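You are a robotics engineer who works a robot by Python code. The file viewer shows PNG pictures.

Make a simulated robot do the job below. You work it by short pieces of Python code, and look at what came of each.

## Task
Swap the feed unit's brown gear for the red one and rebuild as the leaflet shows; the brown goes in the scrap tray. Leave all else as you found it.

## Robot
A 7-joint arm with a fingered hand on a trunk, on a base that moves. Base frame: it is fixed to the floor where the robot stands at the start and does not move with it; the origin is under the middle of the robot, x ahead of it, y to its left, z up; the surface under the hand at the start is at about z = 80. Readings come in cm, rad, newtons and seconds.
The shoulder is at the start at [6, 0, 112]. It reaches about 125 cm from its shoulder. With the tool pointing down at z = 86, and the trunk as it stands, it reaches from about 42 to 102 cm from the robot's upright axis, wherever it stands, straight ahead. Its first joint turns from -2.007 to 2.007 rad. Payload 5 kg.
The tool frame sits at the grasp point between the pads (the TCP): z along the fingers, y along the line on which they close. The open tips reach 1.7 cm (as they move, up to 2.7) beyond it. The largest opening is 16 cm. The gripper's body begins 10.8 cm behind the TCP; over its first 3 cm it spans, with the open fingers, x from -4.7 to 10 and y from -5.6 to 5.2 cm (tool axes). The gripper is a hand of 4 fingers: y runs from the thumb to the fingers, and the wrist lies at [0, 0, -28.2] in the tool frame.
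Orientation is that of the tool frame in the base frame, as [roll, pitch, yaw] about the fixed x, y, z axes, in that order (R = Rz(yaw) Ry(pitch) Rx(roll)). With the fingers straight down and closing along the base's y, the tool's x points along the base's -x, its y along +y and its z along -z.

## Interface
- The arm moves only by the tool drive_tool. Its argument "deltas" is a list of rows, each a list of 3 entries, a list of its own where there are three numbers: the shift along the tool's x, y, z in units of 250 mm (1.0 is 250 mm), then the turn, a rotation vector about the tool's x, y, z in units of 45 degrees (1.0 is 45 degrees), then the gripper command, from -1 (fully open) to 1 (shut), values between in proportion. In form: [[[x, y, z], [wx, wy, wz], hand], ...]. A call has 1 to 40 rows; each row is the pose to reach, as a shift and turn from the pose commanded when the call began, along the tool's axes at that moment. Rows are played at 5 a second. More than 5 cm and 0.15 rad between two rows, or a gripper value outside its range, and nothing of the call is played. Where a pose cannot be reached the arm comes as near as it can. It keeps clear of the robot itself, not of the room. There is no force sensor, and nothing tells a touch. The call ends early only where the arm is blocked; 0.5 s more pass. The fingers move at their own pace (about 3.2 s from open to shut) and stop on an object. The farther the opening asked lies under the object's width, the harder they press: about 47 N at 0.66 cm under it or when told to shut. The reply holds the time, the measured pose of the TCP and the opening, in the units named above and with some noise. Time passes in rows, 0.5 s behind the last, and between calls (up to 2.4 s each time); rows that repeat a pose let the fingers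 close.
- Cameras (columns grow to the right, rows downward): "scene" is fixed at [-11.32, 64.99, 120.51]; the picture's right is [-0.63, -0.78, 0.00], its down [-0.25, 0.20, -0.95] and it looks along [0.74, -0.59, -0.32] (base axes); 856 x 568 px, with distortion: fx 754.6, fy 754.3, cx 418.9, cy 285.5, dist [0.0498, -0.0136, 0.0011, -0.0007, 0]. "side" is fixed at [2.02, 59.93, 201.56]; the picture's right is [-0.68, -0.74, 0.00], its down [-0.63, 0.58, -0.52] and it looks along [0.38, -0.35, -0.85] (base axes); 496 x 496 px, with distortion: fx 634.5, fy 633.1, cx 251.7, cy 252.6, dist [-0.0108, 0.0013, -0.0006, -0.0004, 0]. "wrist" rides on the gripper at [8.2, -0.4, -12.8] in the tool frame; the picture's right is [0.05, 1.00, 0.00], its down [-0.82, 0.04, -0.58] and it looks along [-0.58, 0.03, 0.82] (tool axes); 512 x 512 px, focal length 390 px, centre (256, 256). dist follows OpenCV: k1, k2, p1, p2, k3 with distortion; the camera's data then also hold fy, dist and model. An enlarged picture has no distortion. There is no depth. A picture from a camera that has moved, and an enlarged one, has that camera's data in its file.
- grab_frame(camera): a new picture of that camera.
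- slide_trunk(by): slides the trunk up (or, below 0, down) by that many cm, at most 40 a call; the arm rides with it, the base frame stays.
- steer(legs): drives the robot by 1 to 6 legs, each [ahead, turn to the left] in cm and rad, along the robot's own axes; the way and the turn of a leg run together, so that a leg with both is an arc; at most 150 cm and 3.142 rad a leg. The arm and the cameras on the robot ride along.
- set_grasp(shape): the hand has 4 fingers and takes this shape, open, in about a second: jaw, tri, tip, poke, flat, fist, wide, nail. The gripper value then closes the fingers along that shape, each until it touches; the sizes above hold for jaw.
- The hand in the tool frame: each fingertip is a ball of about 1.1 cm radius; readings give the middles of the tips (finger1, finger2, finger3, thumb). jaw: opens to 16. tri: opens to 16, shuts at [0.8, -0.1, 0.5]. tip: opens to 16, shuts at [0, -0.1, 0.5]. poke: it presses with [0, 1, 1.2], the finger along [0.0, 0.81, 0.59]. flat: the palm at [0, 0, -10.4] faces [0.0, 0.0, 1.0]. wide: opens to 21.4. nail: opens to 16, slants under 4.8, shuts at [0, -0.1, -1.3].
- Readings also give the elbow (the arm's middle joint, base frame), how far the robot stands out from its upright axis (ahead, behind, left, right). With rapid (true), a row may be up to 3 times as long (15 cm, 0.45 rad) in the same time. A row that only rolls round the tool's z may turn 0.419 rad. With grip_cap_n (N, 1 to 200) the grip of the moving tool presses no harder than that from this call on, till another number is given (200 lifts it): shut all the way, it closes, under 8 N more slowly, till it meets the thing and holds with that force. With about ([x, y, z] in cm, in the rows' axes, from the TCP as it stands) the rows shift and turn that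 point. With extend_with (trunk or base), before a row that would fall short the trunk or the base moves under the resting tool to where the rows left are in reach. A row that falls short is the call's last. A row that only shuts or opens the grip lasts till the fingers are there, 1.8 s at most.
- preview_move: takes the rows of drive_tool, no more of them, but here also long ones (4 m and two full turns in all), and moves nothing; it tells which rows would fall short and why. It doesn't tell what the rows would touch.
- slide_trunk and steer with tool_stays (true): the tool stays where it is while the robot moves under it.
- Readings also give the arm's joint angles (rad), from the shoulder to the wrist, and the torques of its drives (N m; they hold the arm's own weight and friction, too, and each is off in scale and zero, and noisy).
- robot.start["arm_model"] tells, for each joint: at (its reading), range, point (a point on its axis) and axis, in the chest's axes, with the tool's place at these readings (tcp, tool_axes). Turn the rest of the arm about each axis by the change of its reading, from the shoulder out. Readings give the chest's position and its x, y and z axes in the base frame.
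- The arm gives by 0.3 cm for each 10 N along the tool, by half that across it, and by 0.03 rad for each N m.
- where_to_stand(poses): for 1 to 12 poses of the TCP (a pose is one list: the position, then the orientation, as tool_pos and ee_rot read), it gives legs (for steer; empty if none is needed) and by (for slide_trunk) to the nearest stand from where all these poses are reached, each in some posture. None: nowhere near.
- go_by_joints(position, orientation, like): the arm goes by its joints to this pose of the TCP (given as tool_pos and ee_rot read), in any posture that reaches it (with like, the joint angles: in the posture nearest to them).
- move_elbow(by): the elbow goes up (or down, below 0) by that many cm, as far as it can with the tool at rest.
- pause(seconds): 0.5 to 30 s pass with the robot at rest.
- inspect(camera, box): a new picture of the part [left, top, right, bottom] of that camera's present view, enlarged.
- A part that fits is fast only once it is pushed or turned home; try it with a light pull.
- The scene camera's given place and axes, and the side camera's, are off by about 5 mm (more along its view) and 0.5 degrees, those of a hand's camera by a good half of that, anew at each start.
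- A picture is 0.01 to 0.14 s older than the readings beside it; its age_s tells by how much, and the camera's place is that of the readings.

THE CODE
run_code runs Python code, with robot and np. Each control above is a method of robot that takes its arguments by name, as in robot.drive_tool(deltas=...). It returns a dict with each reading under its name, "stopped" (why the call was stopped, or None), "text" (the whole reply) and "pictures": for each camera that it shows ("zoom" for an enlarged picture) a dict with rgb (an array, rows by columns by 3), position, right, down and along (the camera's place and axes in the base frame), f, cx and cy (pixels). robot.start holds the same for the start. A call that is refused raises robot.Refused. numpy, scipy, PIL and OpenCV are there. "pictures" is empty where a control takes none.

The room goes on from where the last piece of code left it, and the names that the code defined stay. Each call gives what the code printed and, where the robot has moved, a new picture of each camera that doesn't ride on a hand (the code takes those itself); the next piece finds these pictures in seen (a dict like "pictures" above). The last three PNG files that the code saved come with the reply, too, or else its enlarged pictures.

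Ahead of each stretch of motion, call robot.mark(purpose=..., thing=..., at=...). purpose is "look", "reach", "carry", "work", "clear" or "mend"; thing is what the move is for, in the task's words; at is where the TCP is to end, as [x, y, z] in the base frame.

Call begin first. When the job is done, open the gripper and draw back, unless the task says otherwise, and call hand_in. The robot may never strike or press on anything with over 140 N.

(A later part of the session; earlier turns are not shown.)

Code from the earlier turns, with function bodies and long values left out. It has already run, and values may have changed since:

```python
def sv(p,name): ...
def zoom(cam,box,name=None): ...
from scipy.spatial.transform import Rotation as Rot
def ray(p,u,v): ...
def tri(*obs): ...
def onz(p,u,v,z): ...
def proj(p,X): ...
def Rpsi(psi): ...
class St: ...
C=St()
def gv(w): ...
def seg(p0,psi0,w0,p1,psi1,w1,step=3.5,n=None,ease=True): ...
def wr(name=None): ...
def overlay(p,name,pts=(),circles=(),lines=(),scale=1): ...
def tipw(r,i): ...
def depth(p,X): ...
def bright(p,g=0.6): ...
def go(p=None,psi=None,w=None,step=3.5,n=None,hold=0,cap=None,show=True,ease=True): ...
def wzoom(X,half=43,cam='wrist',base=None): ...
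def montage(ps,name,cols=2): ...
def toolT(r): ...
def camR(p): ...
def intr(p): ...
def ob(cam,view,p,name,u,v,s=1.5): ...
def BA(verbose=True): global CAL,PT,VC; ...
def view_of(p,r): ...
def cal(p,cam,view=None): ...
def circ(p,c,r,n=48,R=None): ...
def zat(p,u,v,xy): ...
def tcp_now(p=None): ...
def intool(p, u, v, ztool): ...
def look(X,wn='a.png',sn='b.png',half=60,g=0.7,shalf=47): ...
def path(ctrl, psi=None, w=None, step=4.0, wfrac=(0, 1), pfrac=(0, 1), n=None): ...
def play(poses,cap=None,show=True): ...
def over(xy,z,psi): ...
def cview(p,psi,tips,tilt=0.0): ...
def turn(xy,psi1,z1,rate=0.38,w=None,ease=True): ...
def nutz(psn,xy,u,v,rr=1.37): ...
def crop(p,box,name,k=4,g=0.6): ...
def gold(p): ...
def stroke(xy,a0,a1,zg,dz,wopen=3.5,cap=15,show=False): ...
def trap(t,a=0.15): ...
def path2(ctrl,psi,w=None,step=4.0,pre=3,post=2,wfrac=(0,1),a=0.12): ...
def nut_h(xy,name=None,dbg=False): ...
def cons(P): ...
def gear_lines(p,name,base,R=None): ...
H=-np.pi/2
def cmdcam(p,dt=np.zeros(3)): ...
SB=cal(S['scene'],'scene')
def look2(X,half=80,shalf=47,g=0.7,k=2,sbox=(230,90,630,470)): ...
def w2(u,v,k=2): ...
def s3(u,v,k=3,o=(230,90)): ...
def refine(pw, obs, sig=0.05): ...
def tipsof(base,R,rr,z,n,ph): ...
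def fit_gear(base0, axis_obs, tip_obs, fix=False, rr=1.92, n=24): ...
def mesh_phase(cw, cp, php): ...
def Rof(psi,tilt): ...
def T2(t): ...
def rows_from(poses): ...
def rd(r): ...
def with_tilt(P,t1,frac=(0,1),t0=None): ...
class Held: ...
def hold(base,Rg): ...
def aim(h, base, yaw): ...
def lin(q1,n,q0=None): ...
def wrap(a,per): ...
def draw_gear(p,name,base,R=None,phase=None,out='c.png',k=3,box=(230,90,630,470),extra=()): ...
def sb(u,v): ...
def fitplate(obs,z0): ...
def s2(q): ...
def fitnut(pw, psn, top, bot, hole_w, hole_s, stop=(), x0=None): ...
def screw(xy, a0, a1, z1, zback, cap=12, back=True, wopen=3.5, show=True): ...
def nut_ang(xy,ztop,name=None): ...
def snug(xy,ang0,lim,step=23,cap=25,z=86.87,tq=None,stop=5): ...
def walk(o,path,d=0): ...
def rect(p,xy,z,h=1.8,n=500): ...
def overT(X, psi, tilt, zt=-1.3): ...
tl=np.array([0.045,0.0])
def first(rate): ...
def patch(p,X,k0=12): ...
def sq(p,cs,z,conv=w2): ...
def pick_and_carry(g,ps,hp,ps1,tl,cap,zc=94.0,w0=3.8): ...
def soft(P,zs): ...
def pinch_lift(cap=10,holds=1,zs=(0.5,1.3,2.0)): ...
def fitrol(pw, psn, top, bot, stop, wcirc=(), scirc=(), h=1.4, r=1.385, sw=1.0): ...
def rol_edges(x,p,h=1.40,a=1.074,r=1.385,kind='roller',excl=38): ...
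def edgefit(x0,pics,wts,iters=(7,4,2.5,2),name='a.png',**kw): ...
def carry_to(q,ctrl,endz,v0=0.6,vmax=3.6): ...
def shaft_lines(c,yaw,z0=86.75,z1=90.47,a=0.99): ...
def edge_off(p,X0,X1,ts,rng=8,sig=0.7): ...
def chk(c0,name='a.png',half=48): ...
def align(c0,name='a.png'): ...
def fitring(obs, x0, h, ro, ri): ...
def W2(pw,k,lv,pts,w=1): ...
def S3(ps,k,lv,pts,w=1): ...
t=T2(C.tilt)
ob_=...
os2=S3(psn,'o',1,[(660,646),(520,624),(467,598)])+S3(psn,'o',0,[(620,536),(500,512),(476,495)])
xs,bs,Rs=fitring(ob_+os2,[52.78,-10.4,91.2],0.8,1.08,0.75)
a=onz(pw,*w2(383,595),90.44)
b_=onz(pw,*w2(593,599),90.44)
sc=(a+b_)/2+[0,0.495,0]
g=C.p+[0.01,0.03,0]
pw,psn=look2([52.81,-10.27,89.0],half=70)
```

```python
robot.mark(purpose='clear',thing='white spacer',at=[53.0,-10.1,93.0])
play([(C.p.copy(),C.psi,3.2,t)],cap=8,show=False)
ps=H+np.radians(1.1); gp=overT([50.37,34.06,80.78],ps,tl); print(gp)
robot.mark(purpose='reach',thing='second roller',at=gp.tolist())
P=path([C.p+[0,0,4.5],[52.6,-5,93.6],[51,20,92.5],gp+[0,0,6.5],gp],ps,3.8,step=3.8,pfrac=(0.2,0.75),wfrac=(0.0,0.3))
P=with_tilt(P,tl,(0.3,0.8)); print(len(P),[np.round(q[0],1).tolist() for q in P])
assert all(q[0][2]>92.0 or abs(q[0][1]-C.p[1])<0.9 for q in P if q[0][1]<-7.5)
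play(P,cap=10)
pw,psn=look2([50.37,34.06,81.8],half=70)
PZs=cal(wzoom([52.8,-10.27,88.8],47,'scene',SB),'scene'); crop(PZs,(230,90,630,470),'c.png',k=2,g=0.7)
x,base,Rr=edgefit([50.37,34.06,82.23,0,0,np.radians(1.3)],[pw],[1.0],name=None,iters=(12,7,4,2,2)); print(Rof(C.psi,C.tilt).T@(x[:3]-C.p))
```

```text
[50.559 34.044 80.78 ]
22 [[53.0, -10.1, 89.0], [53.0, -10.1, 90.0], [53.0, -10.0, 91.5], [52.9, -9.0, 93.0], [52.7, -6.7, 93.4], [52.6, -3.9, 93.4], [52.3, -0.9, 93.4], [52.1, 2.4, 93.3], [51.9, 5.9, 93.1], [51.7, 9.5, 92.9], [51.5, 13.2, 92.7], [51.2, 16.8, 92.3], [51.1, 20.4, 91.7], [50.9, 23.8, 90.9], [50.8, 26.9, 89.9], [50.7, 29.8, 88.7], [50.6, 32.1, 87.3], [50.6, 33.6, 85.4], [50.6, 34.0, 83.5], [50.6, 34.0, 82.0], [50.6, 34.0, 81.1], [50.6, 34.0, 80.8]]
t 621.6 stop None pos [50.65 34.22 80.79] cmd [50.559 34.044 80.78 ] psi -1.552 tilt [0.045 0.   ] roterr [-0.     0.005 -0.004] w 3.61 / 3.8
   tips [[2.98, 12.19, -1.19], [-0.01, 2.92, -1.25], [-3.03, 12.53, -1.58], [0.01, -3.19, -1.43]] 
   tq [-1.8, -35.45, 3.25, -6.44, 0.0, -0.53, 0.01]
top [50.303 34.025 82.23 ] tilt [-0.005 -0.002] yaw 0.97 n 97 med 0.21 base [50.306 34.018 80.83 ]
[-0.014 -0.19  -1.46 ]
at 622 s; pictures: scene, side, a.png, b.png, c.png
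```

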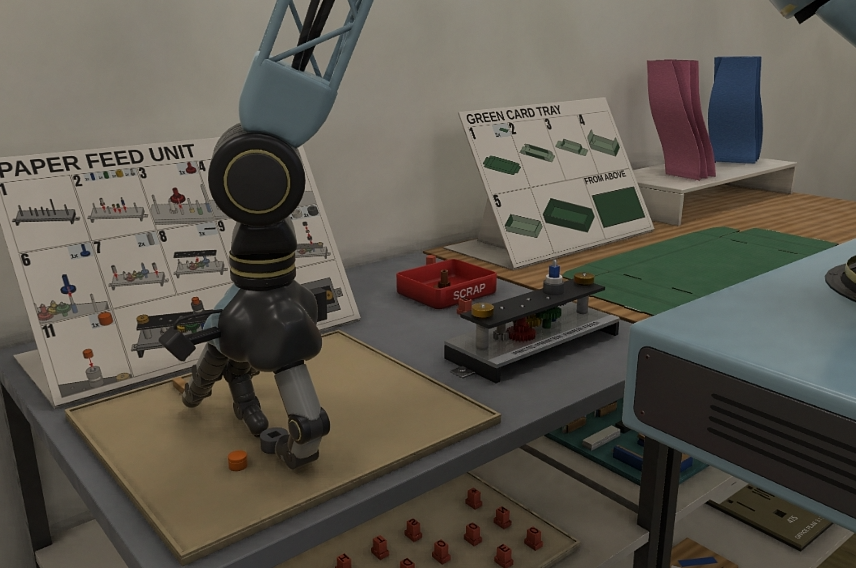

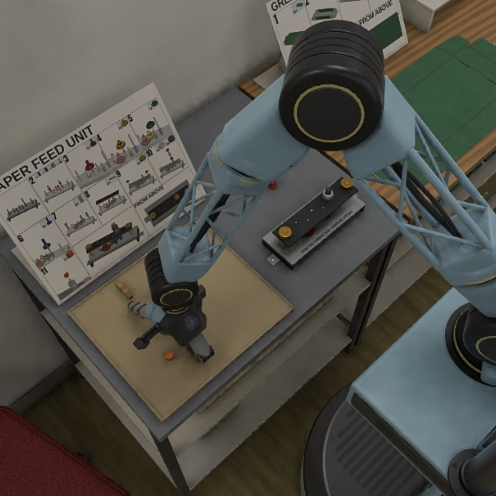

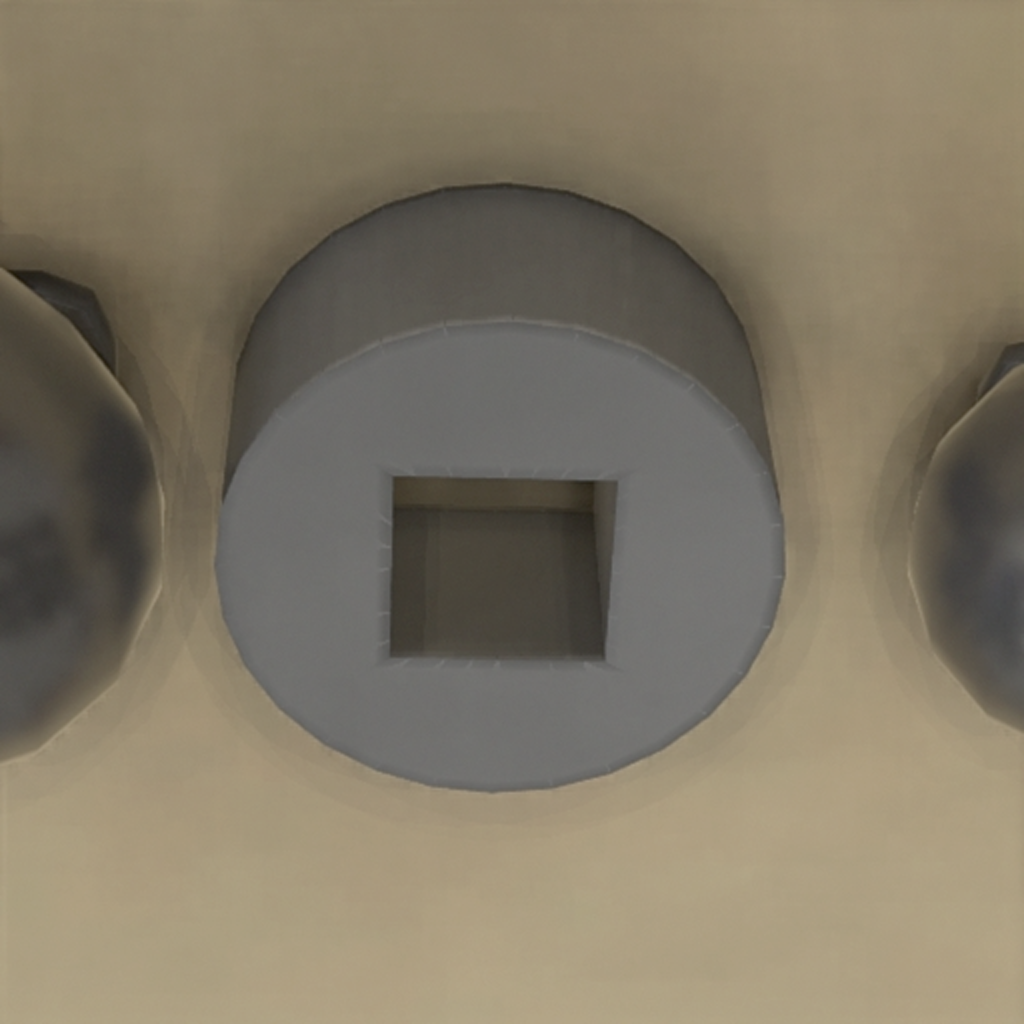

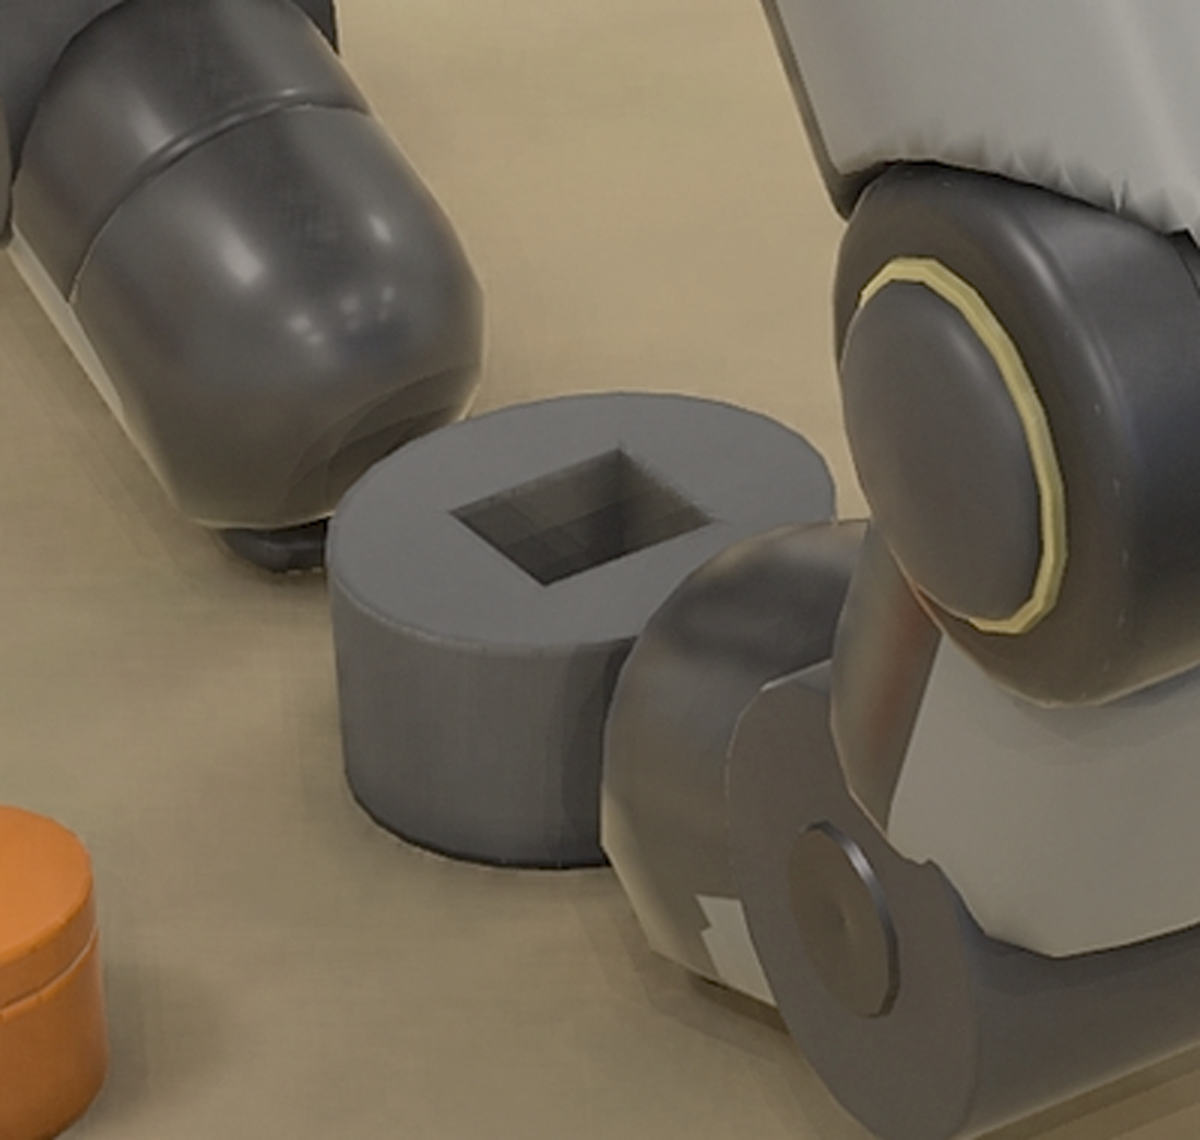

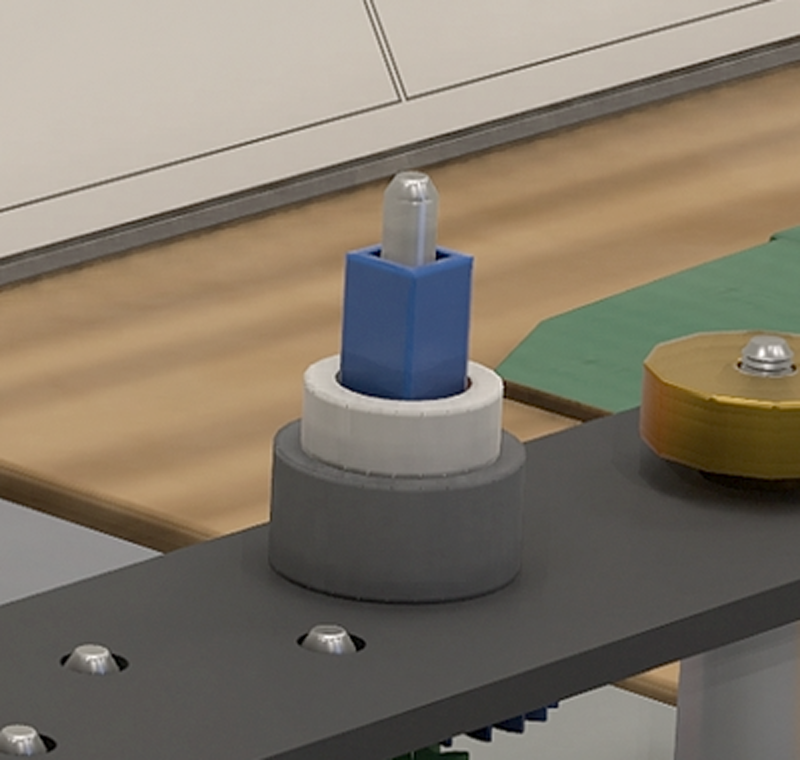

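```python
g=pinch_lift(cap=10,holds=1)
pw,psn=look2([50.33,34.04,83.8],half=70)
x,base,Rr=edgefit(x+[0,0,2,0,0,0],[pw,psn],[1.0,0.001],name='c.png',iters=(12,7,4,2,2)); print(Rof(C.psi,C.tilt).T@(x[:3]-C.p))
```

```text
t 623.5 stop None pos [50.61 34.17 82.71] cmd [50.559 34.044 82.78 ] psi -1.552 tilt [0.045 0.   ] roterr [ 0.001  0.003 -0.002] w 2.29 / 0.0
   tips [[3.01, 10.91, -0.21], [0.05, 2.04, -1.1], [-2.95, 10.82, -0.19], [-0.05, -2.58, -1.39]] 
   tq [-1.3, -33.98, 2.6, -8.11, -0.07, -0.28, -0.08]
took 1.8999999999999773
top [50.368 33.988 84.227] tilt [-0.006 -0.003] yaw 0.99 n 102 med 0.19 base [50.372 33.98  82.828]
[-0.052 -0.127 -1.455]
at 623 s; pictures: scene, side, a.png, b.png, c.png
```

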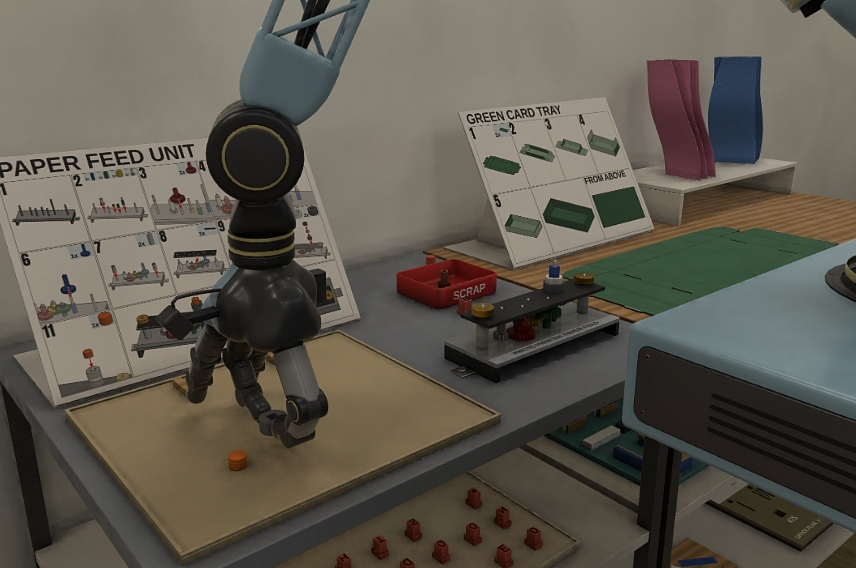

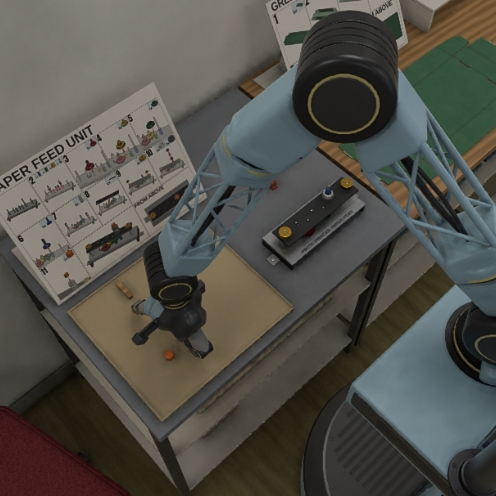

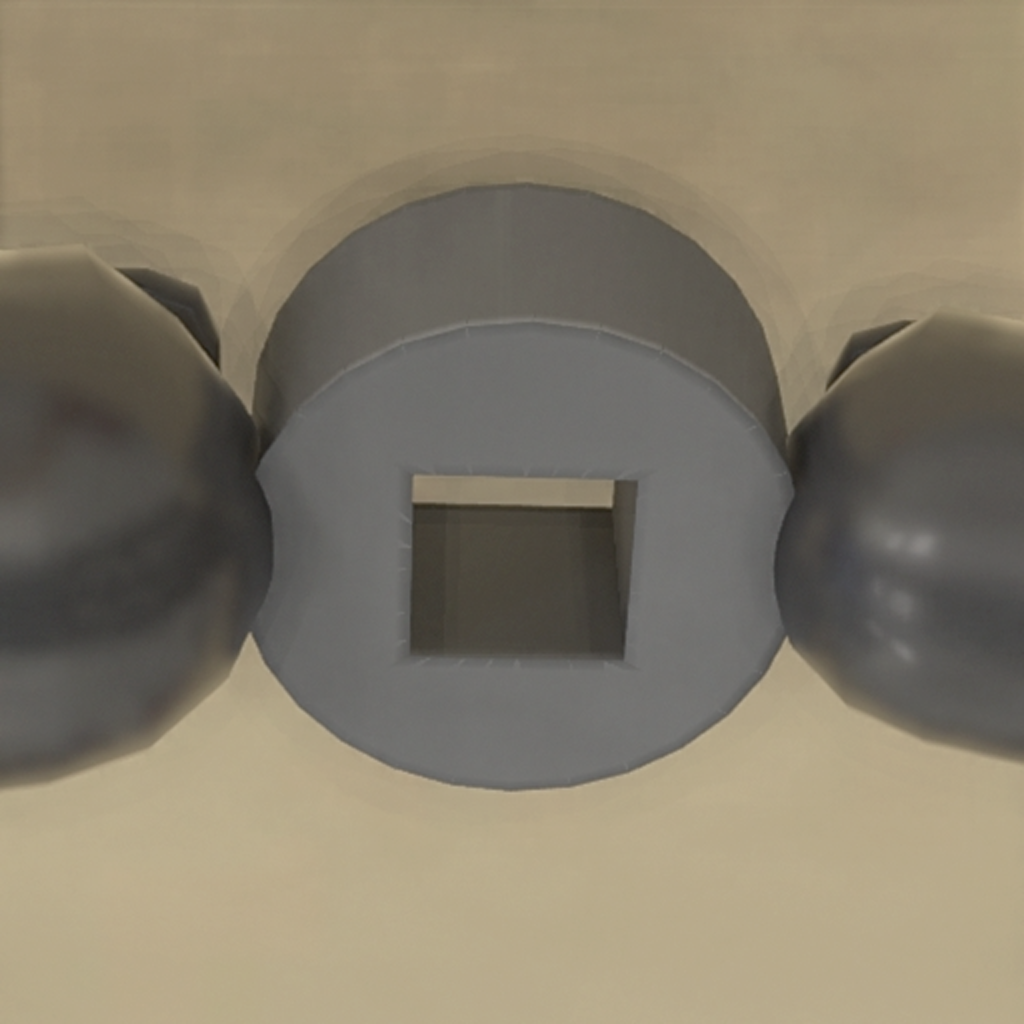

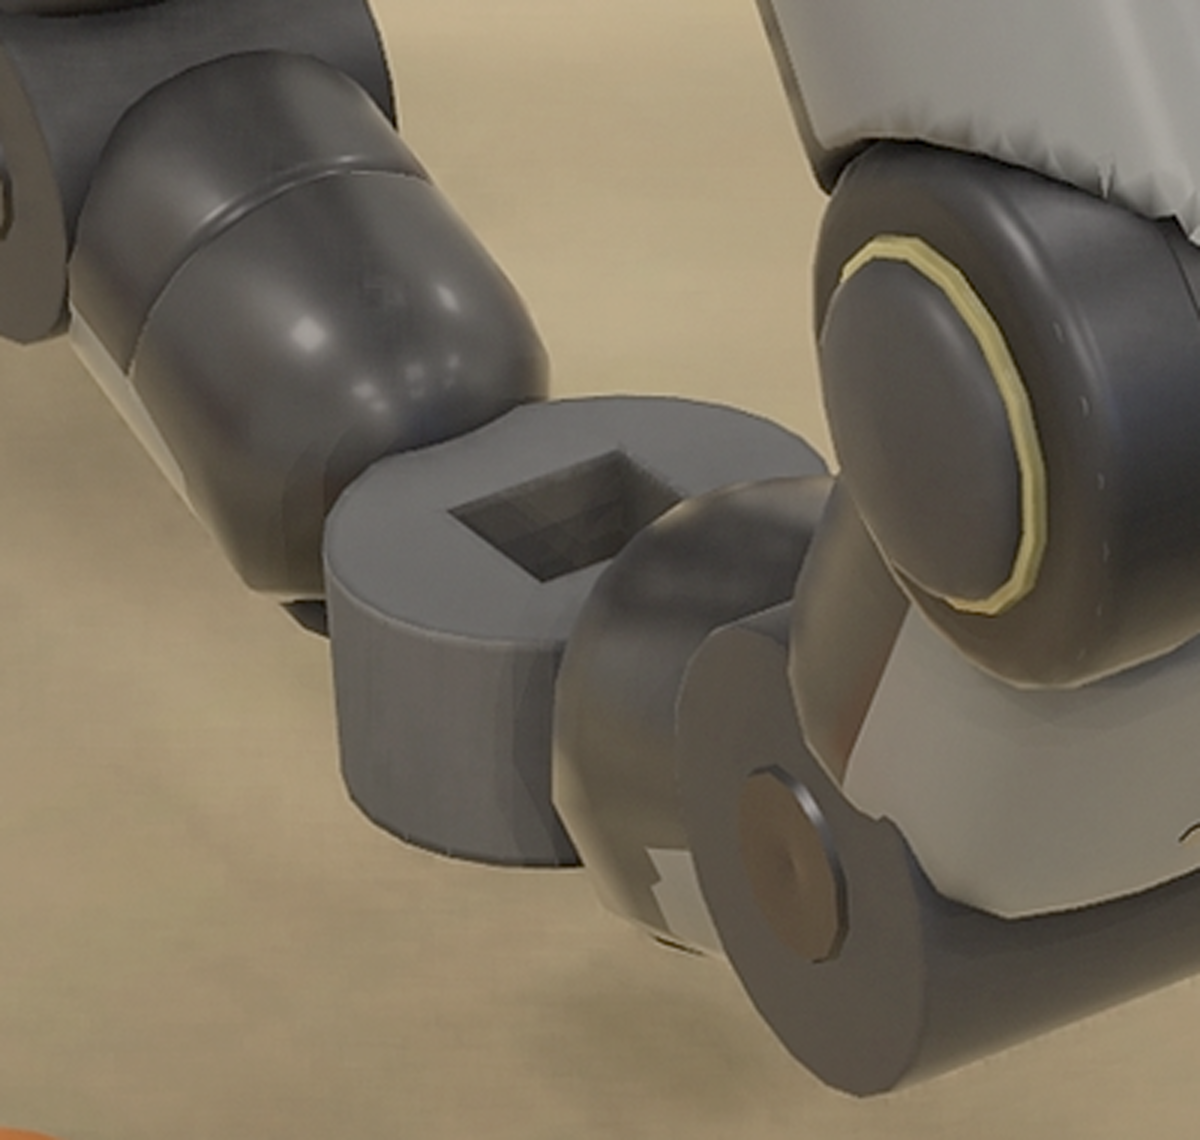

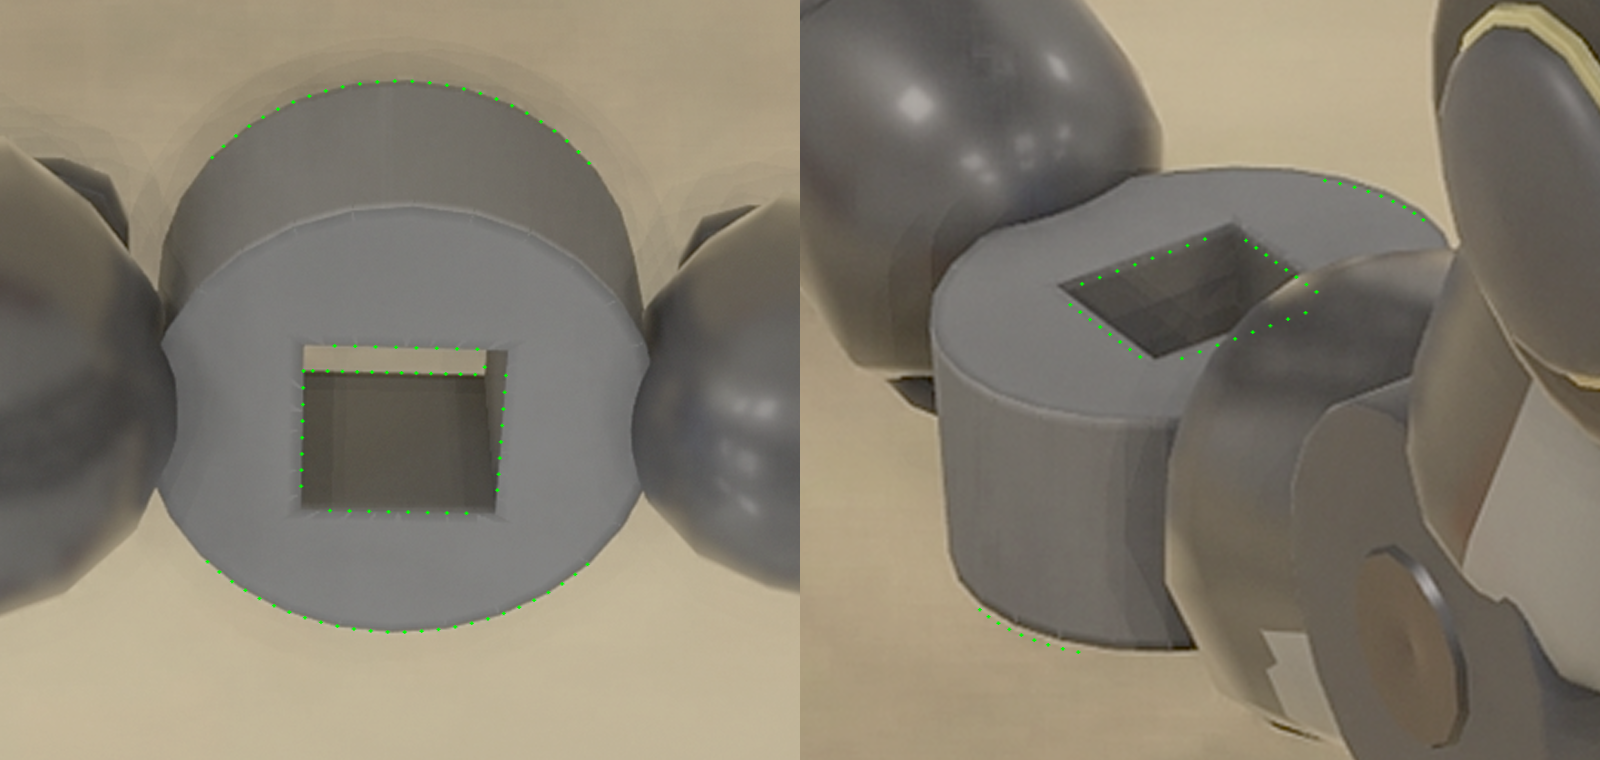

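```python
hR=hold(base,Rot.from_rotvec([0.003,0.001,0]).as_matrix()@Rr); q=aim(hR,[52.76,-10.31,90.62],np.radians(0.25)); hp=q[0]; print(q)
robot.mark(purpose='carry',thing='second roller',at=[hp[0],hp[1],88.95])
P=carry_to(q,[C.p+[0,0,6.0],[51.5,16,93.4],[hp[0],hp[1]+3,94.0],[hp[0],hp[1],93.8]],[hp[2]+1.2,hp[2]+0.65,hp[2]+0.22,hp[2]],v0=0.5,vmax=3.5)
print([np.round(r[0],2).tolist() for r in P])
play(P,cap=10); t=T2(C.tilt)
x,base,Rr,pz=chk([52.76,-10.31,92.02,0,0,0.004])
pw,psn=look2([52.81,-10.27,90.6],half=70); crop(pz,(0,0,512,512),'c.png',k=2,g=0.7)
```

```text
(array([ 52.947, -10.248,  90.572]), -1.5646390453276091, 0.0, array([ 0.043, -0.003]))
[[50.56, 34.04, 83.87], [50.56, 33.98, 85.55], [50.61, 33.07, 87.59], [50.73, 30.7, 89.18], [50.9, 27.47, 90.4], [51.08, 24.13, 91.31], [51.26, 20.75, 92.04], [51.45, 17.34, 92.62], [51.65, 13.92, 93.07], [51.85, 10.47, 93.39], [52.06, 7.02, 93.6], [52.26, 3.73, 93.72], [52.45, 0.74, 93.79], [52.61, -1.93, 93.85], [52.74, -4.29, 93.89], [52.85, -6.33, 93.92], [52.93, -8.05, 93.92], [52.95, -9.43, 93.78], [52.95, -10.18, 93.11], [52.95, -10.25, 92.42], [52.95, -10.25, 91.77], [52.95, -10.25, 91.22], [52.95, -10.25, 90.79], [52.95, -10.25, 90.57]]
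t 628.6 stop None pos [ 53.03 -10.09  90.46] cmd [ 52.947 -10.248  90.572] psi -1.565 tilt [ 0.043 -0.003] roterr [-0.004 -0.001 -0.002] w 2.3 / 0.0
   tips [[2.99, 10.2, 0.13], [0.0, 2.09, -1.17], [-3.06, 10.27, 0.14], [-0.05, -2.58, -1.39]] 
   tq [-1.98, -27.09, 1.91, -7.62, -0.08, -0.45, -0.01]
top [ 52.749 -10.304  92.052] tilt [-0.001 -0.008] yaw 0.15 n 90 med 0.36 base [ 52.76  -10.305  90.652]
at 629 s; pictures: scene, side, a.png, b.png, c.png
```

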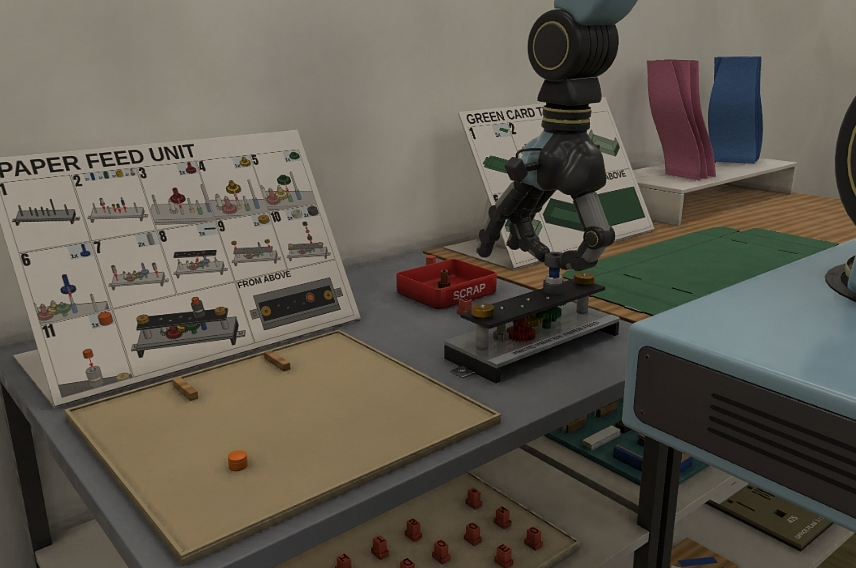

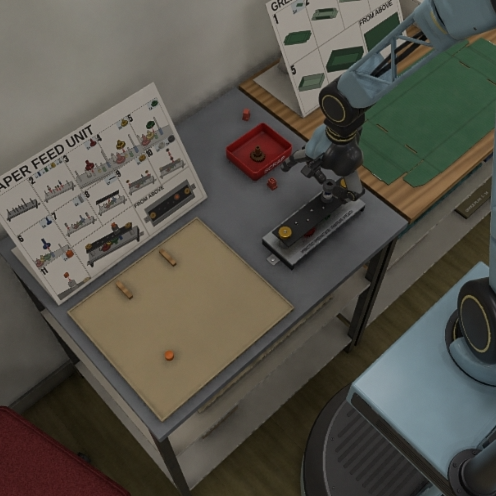

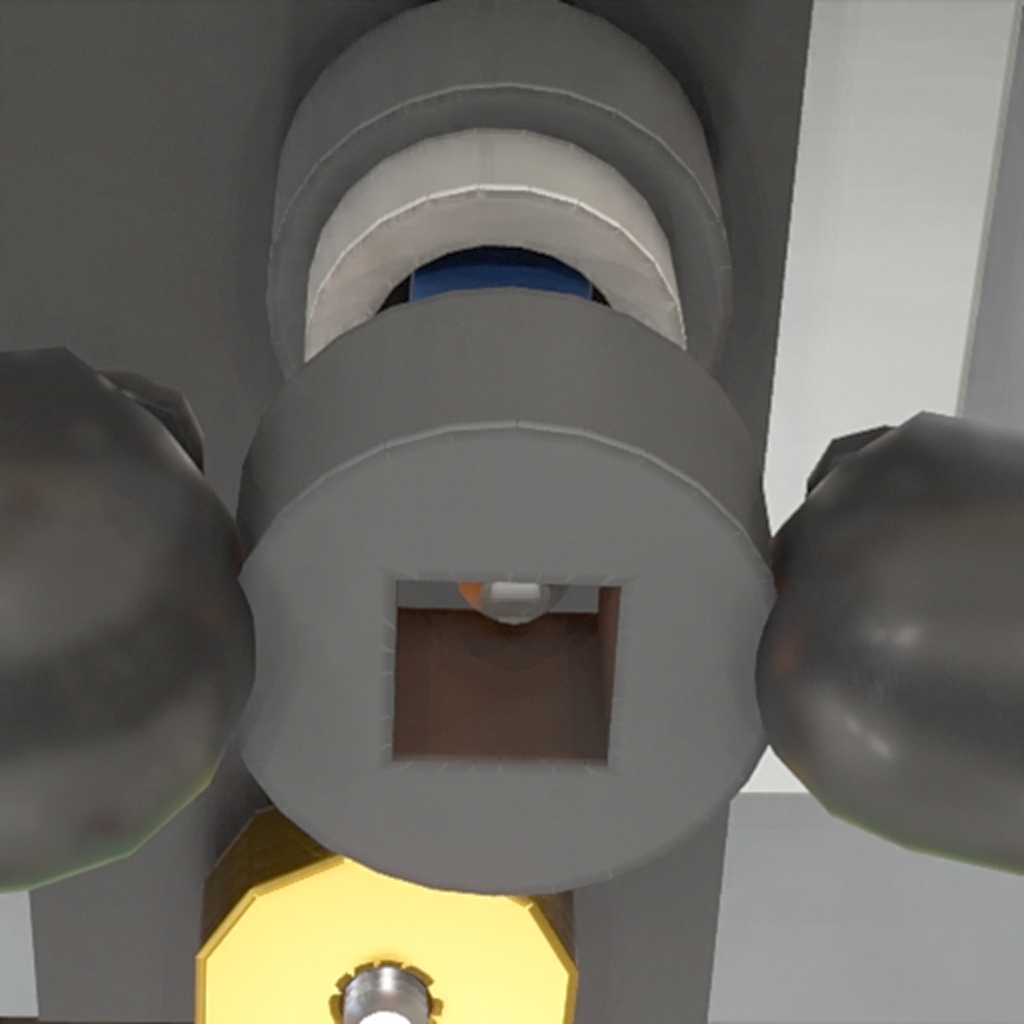

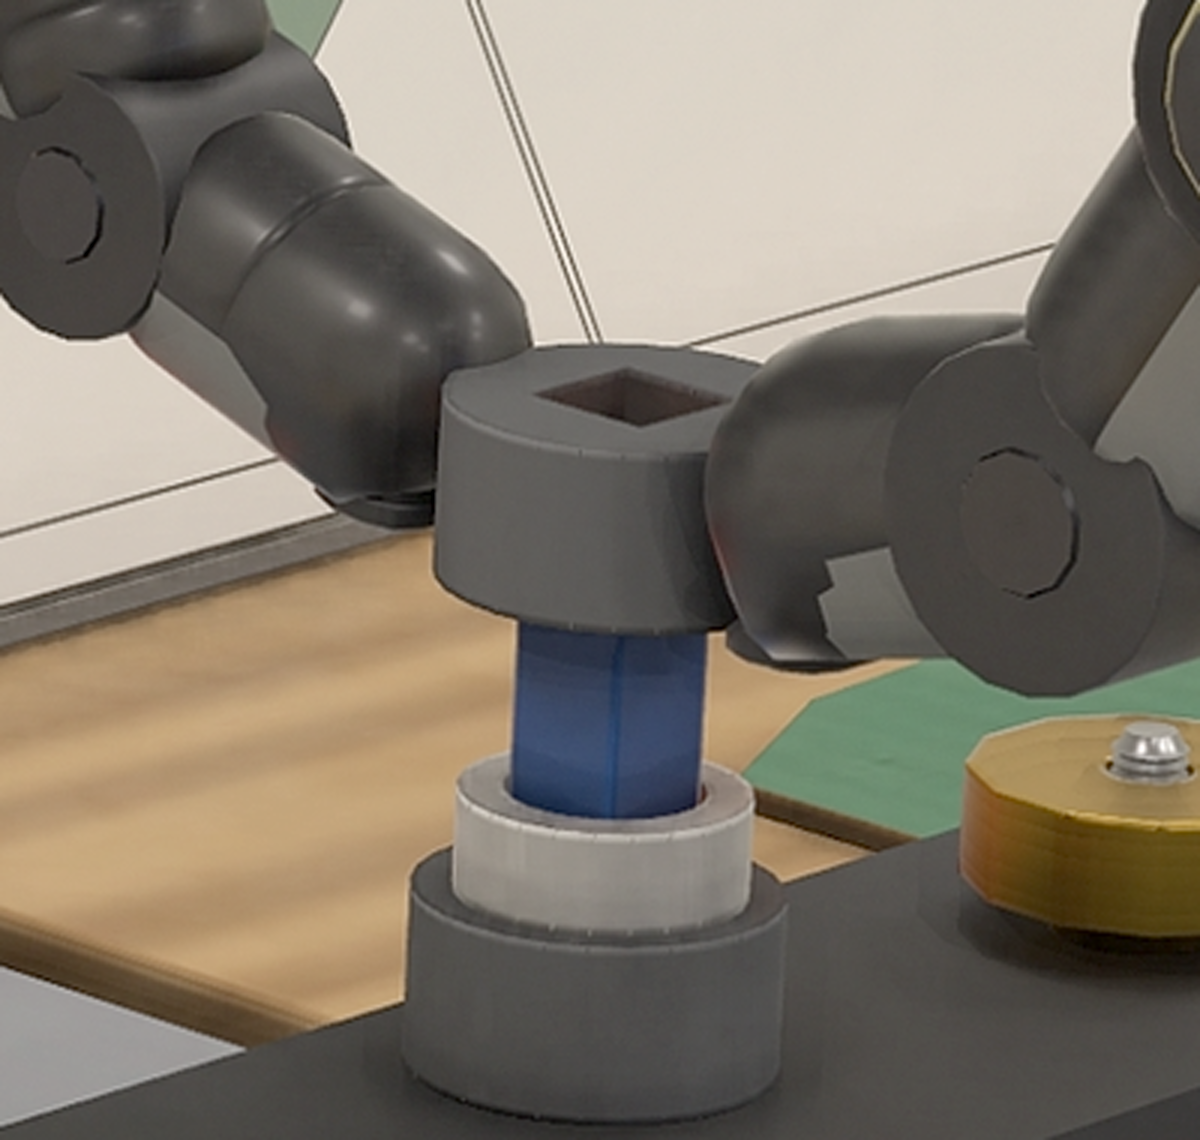

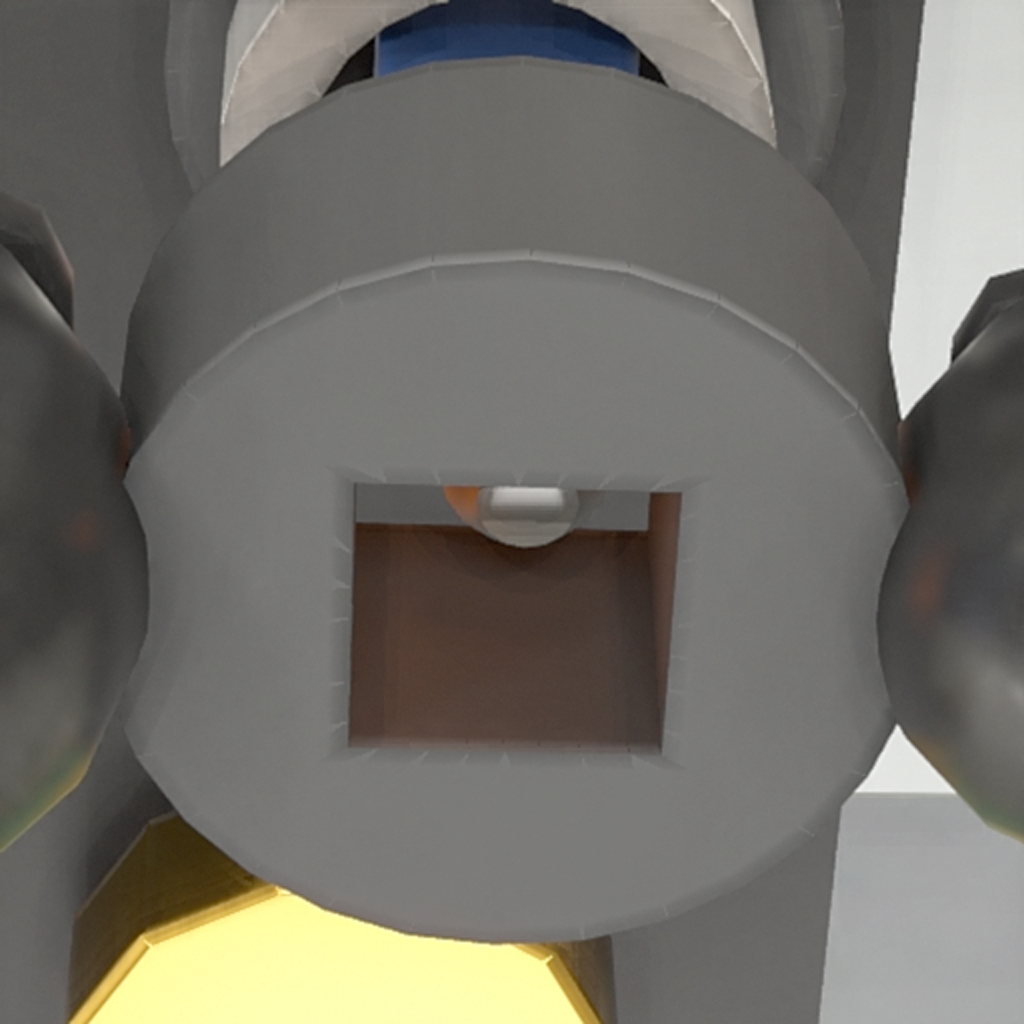

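```python
def align2(x,base,pz):
    ps_=cal(wzoom([52.8,-10.27,90],47,'scene',SB),'scene')
    L=shaft_lines(base[:2],0.004); ty=Rpsi(C.psi)[:2,1]
    zz=lambda a,b: np.linspace((a-86.75)/3.72,(b-86.75)/3.72,6)
    ztop=base[2]-1.5
    wl=[edge_off(pz,*L[i],zz(ztop-0.2,ztop),rng=12) for i in (3,0)]
    d=x[:2]-ps_['position'][:2]; d/=np.linalg.norm(d); left=np.array([-d[1],d[0],0])
    sl=[edge_off(ps_,*L[i],zz(89.4,90.0),rng=7) for i in (0,2)]; rl=edge_off(ps_,base+left*1.39,x[:3]+left*1.39,np.linspace(0.05,0.35,6),rng=5)
    sol=np.linalg.solve(np.array([ty,-left[:2]]),[np.mean(wl),np.mean(sl)-rl-0.005]); print('wl',wl,'sl',sl,'rl',rl,'shaft-roller',sol)
    return sol,ps_
sol,ps_=align2(x,base,pz)
print('pin',onz(pz,*w2(527,502),91.31)[:2]+[-0.04,0.01]-base[:2])
cs=[(536,395),(630,367),(734,399),(640,428)]; c_=np.mean([s3(*c) for c in cs],0); print('scene hole centre',c_,'model',proj(psn,x[:3]),'px/cm',psn['f']/np.linalg.norm(x[:3]-psn['position']))
print('shaft edges px',[onz(pz,*w2(u,v),89.0) for u,v in ((376,60),(638,62))])
```

```text
wl [np.float64(-0.012), np.float64(0.093)] sl [np.float64(-0.045), np.float64(-0.051)] rl -0.002 shaft-roller [0.04  0.031]
pin [0.017 0.007]
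scene hole centre [441.333 222.083] model [440.384 219.966] px/cm 44.35051084461093
shaft edges px [array([52.262, -9.794, 89.   ]), array([53.275, -9.766, 89.   ])]
at 629 s; pictures: 893_zoom.png
```

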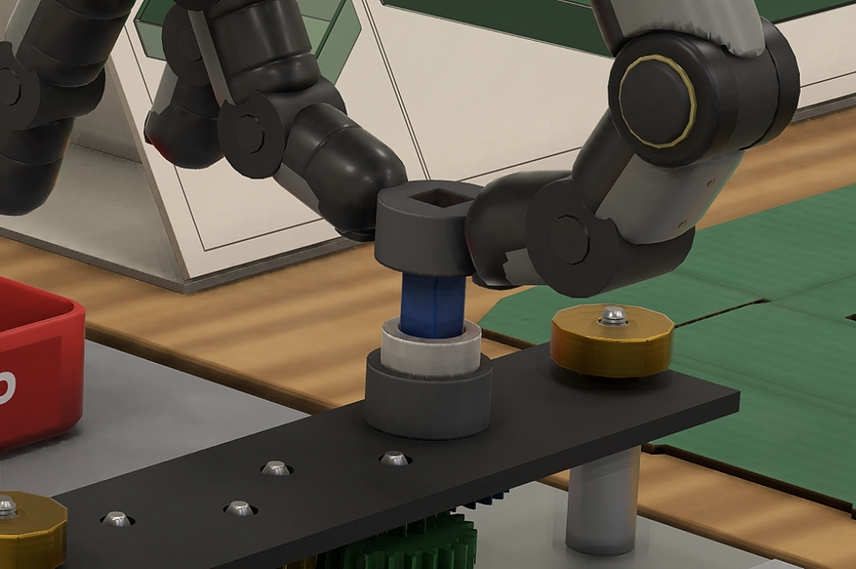

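```python
robot.mark(purpose='work',thing='second roller',at=[C.p[0],C.p[1]+0.05,88.95])
g=C.p.copy()
play([(g+np.array(d),C.psi,0.0,t) for d in ((0.008,0.04,-0.03),(0.01,0.05,-0.1),(0.01,0.05,-0.19),(0.01,0.05,-0.28))],cap=10)
x,base,Rr,pz=chk(x+[0.01,0.05,-0.28,0,0,0]); print('in hand',base[2]-C.p[2])
sol,ps_=align2(x,base,pz); crop(ps_,(280,130,580,400),'b.png',k=3,g=0.7)
```

```text
t 629.6 stop None pos [ 52.95 -10.08  90.29] cmd [ 52.957 -10.198  90.292] psi -1.565 tilt [ 0.043 -0.003] roterr [-0.004 -0.    -0.003] w 2.32 / 0.0
   tips [[2.99, 10.2, 0.13], [0.0, 2.09, -1.17], [-3.06, 10.27, 0.14], [-0.05, -2.58, -1.39]] 
   tq [-1.13, -26.59, 1.86, -8.11, 0.01, -0.37, 0.0]
top [ 52.756 -10.253  91.791] tilt [ 0.002 -0.007] yaw 0.13 n 90 med 0.41 base [ 52.765 -10.251  90.391]
in hand 0.09911747602288301
wl [np.float64(-0.033), np.float64(-0.029)] sl [np.float64(0.004), np.float64(-0.0)] rl 0.018 shaft-roller [-0.031  0.069]
at 630 s; pictures: scene, side, a.png, b.png
```

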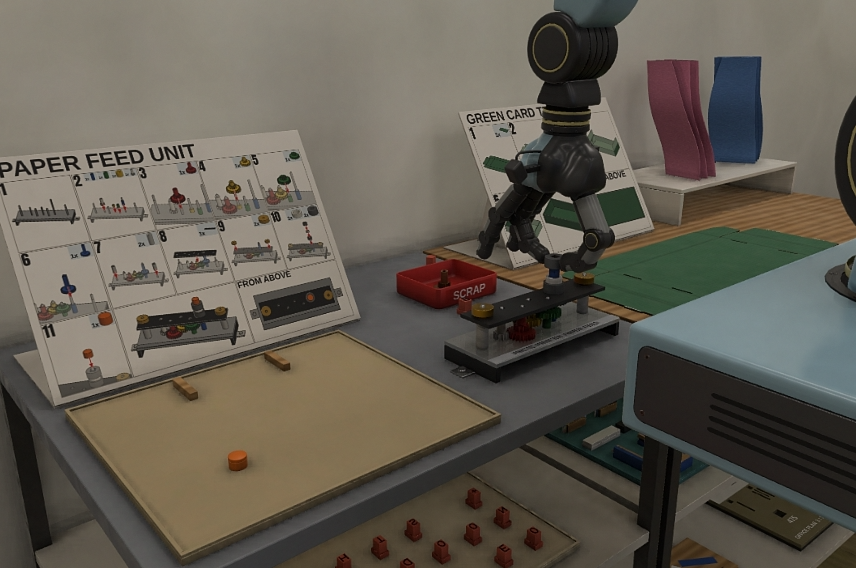

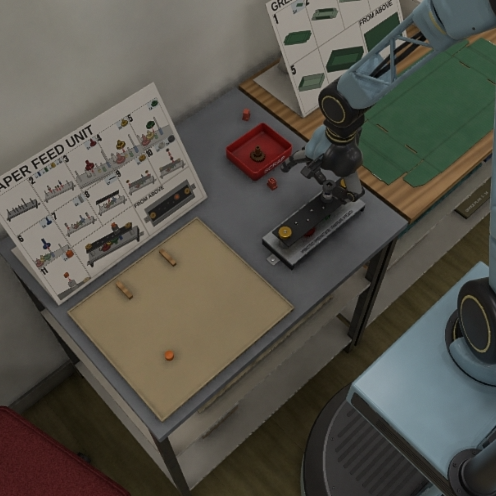

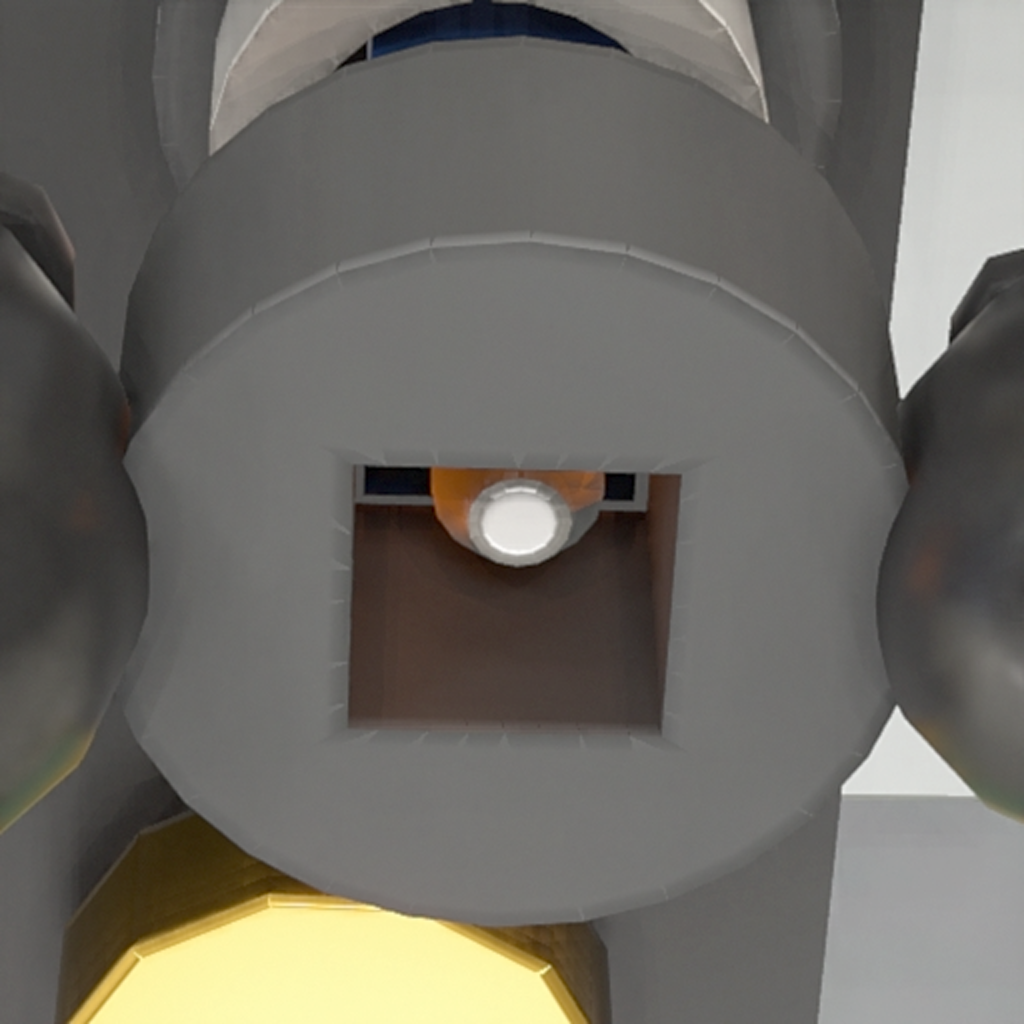

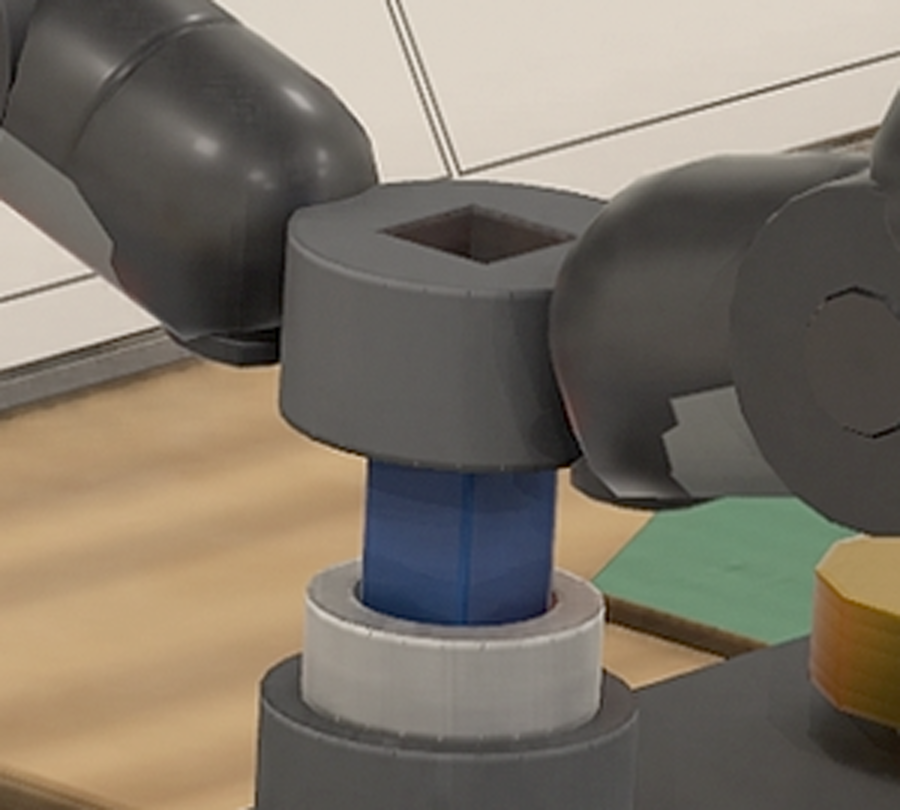

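```python
g=C.p.copy()
play([(g+np.array(d),C.psi,0.0,t) for d in ((0,0.025,-0.02),(0,0.035,-0.12),(0,0.03,-0.27))],cap=10)
x,base,Rr,pz=chk(x+[0.0,0.03,-0.27,0,0,0]); print('in hand',base[2]-C.p[2])
```

```text
t 630.7 stop None pos [53.   -9.92 89.94] cmd [ 52.957 -10.168  90.022] psi -1.565 tilt [ 0.043 -0.003] roterr [-0.004 -0.001 -0.003] w 2.32 / 0.0
   tips [[2.99, 10.2, 0.13], [0.0, 2.09, -1.17], [-3.06, 10.27, 0.14], [-0.05, -2.58, -1.39]] 
   tq [-0.89, -26.3, 1.78, -7.83, 0.05, -0.5, -0.06]
top [ 52.756 -10.228  91.517] tilt [ 0.003 -0.005] yaw 0.27 n 88 med 0.33 base [ 52.764 -10.224  90.117]
in hand 0.09479620140020018
at 631 s; pictures: scene, side, a.png
```

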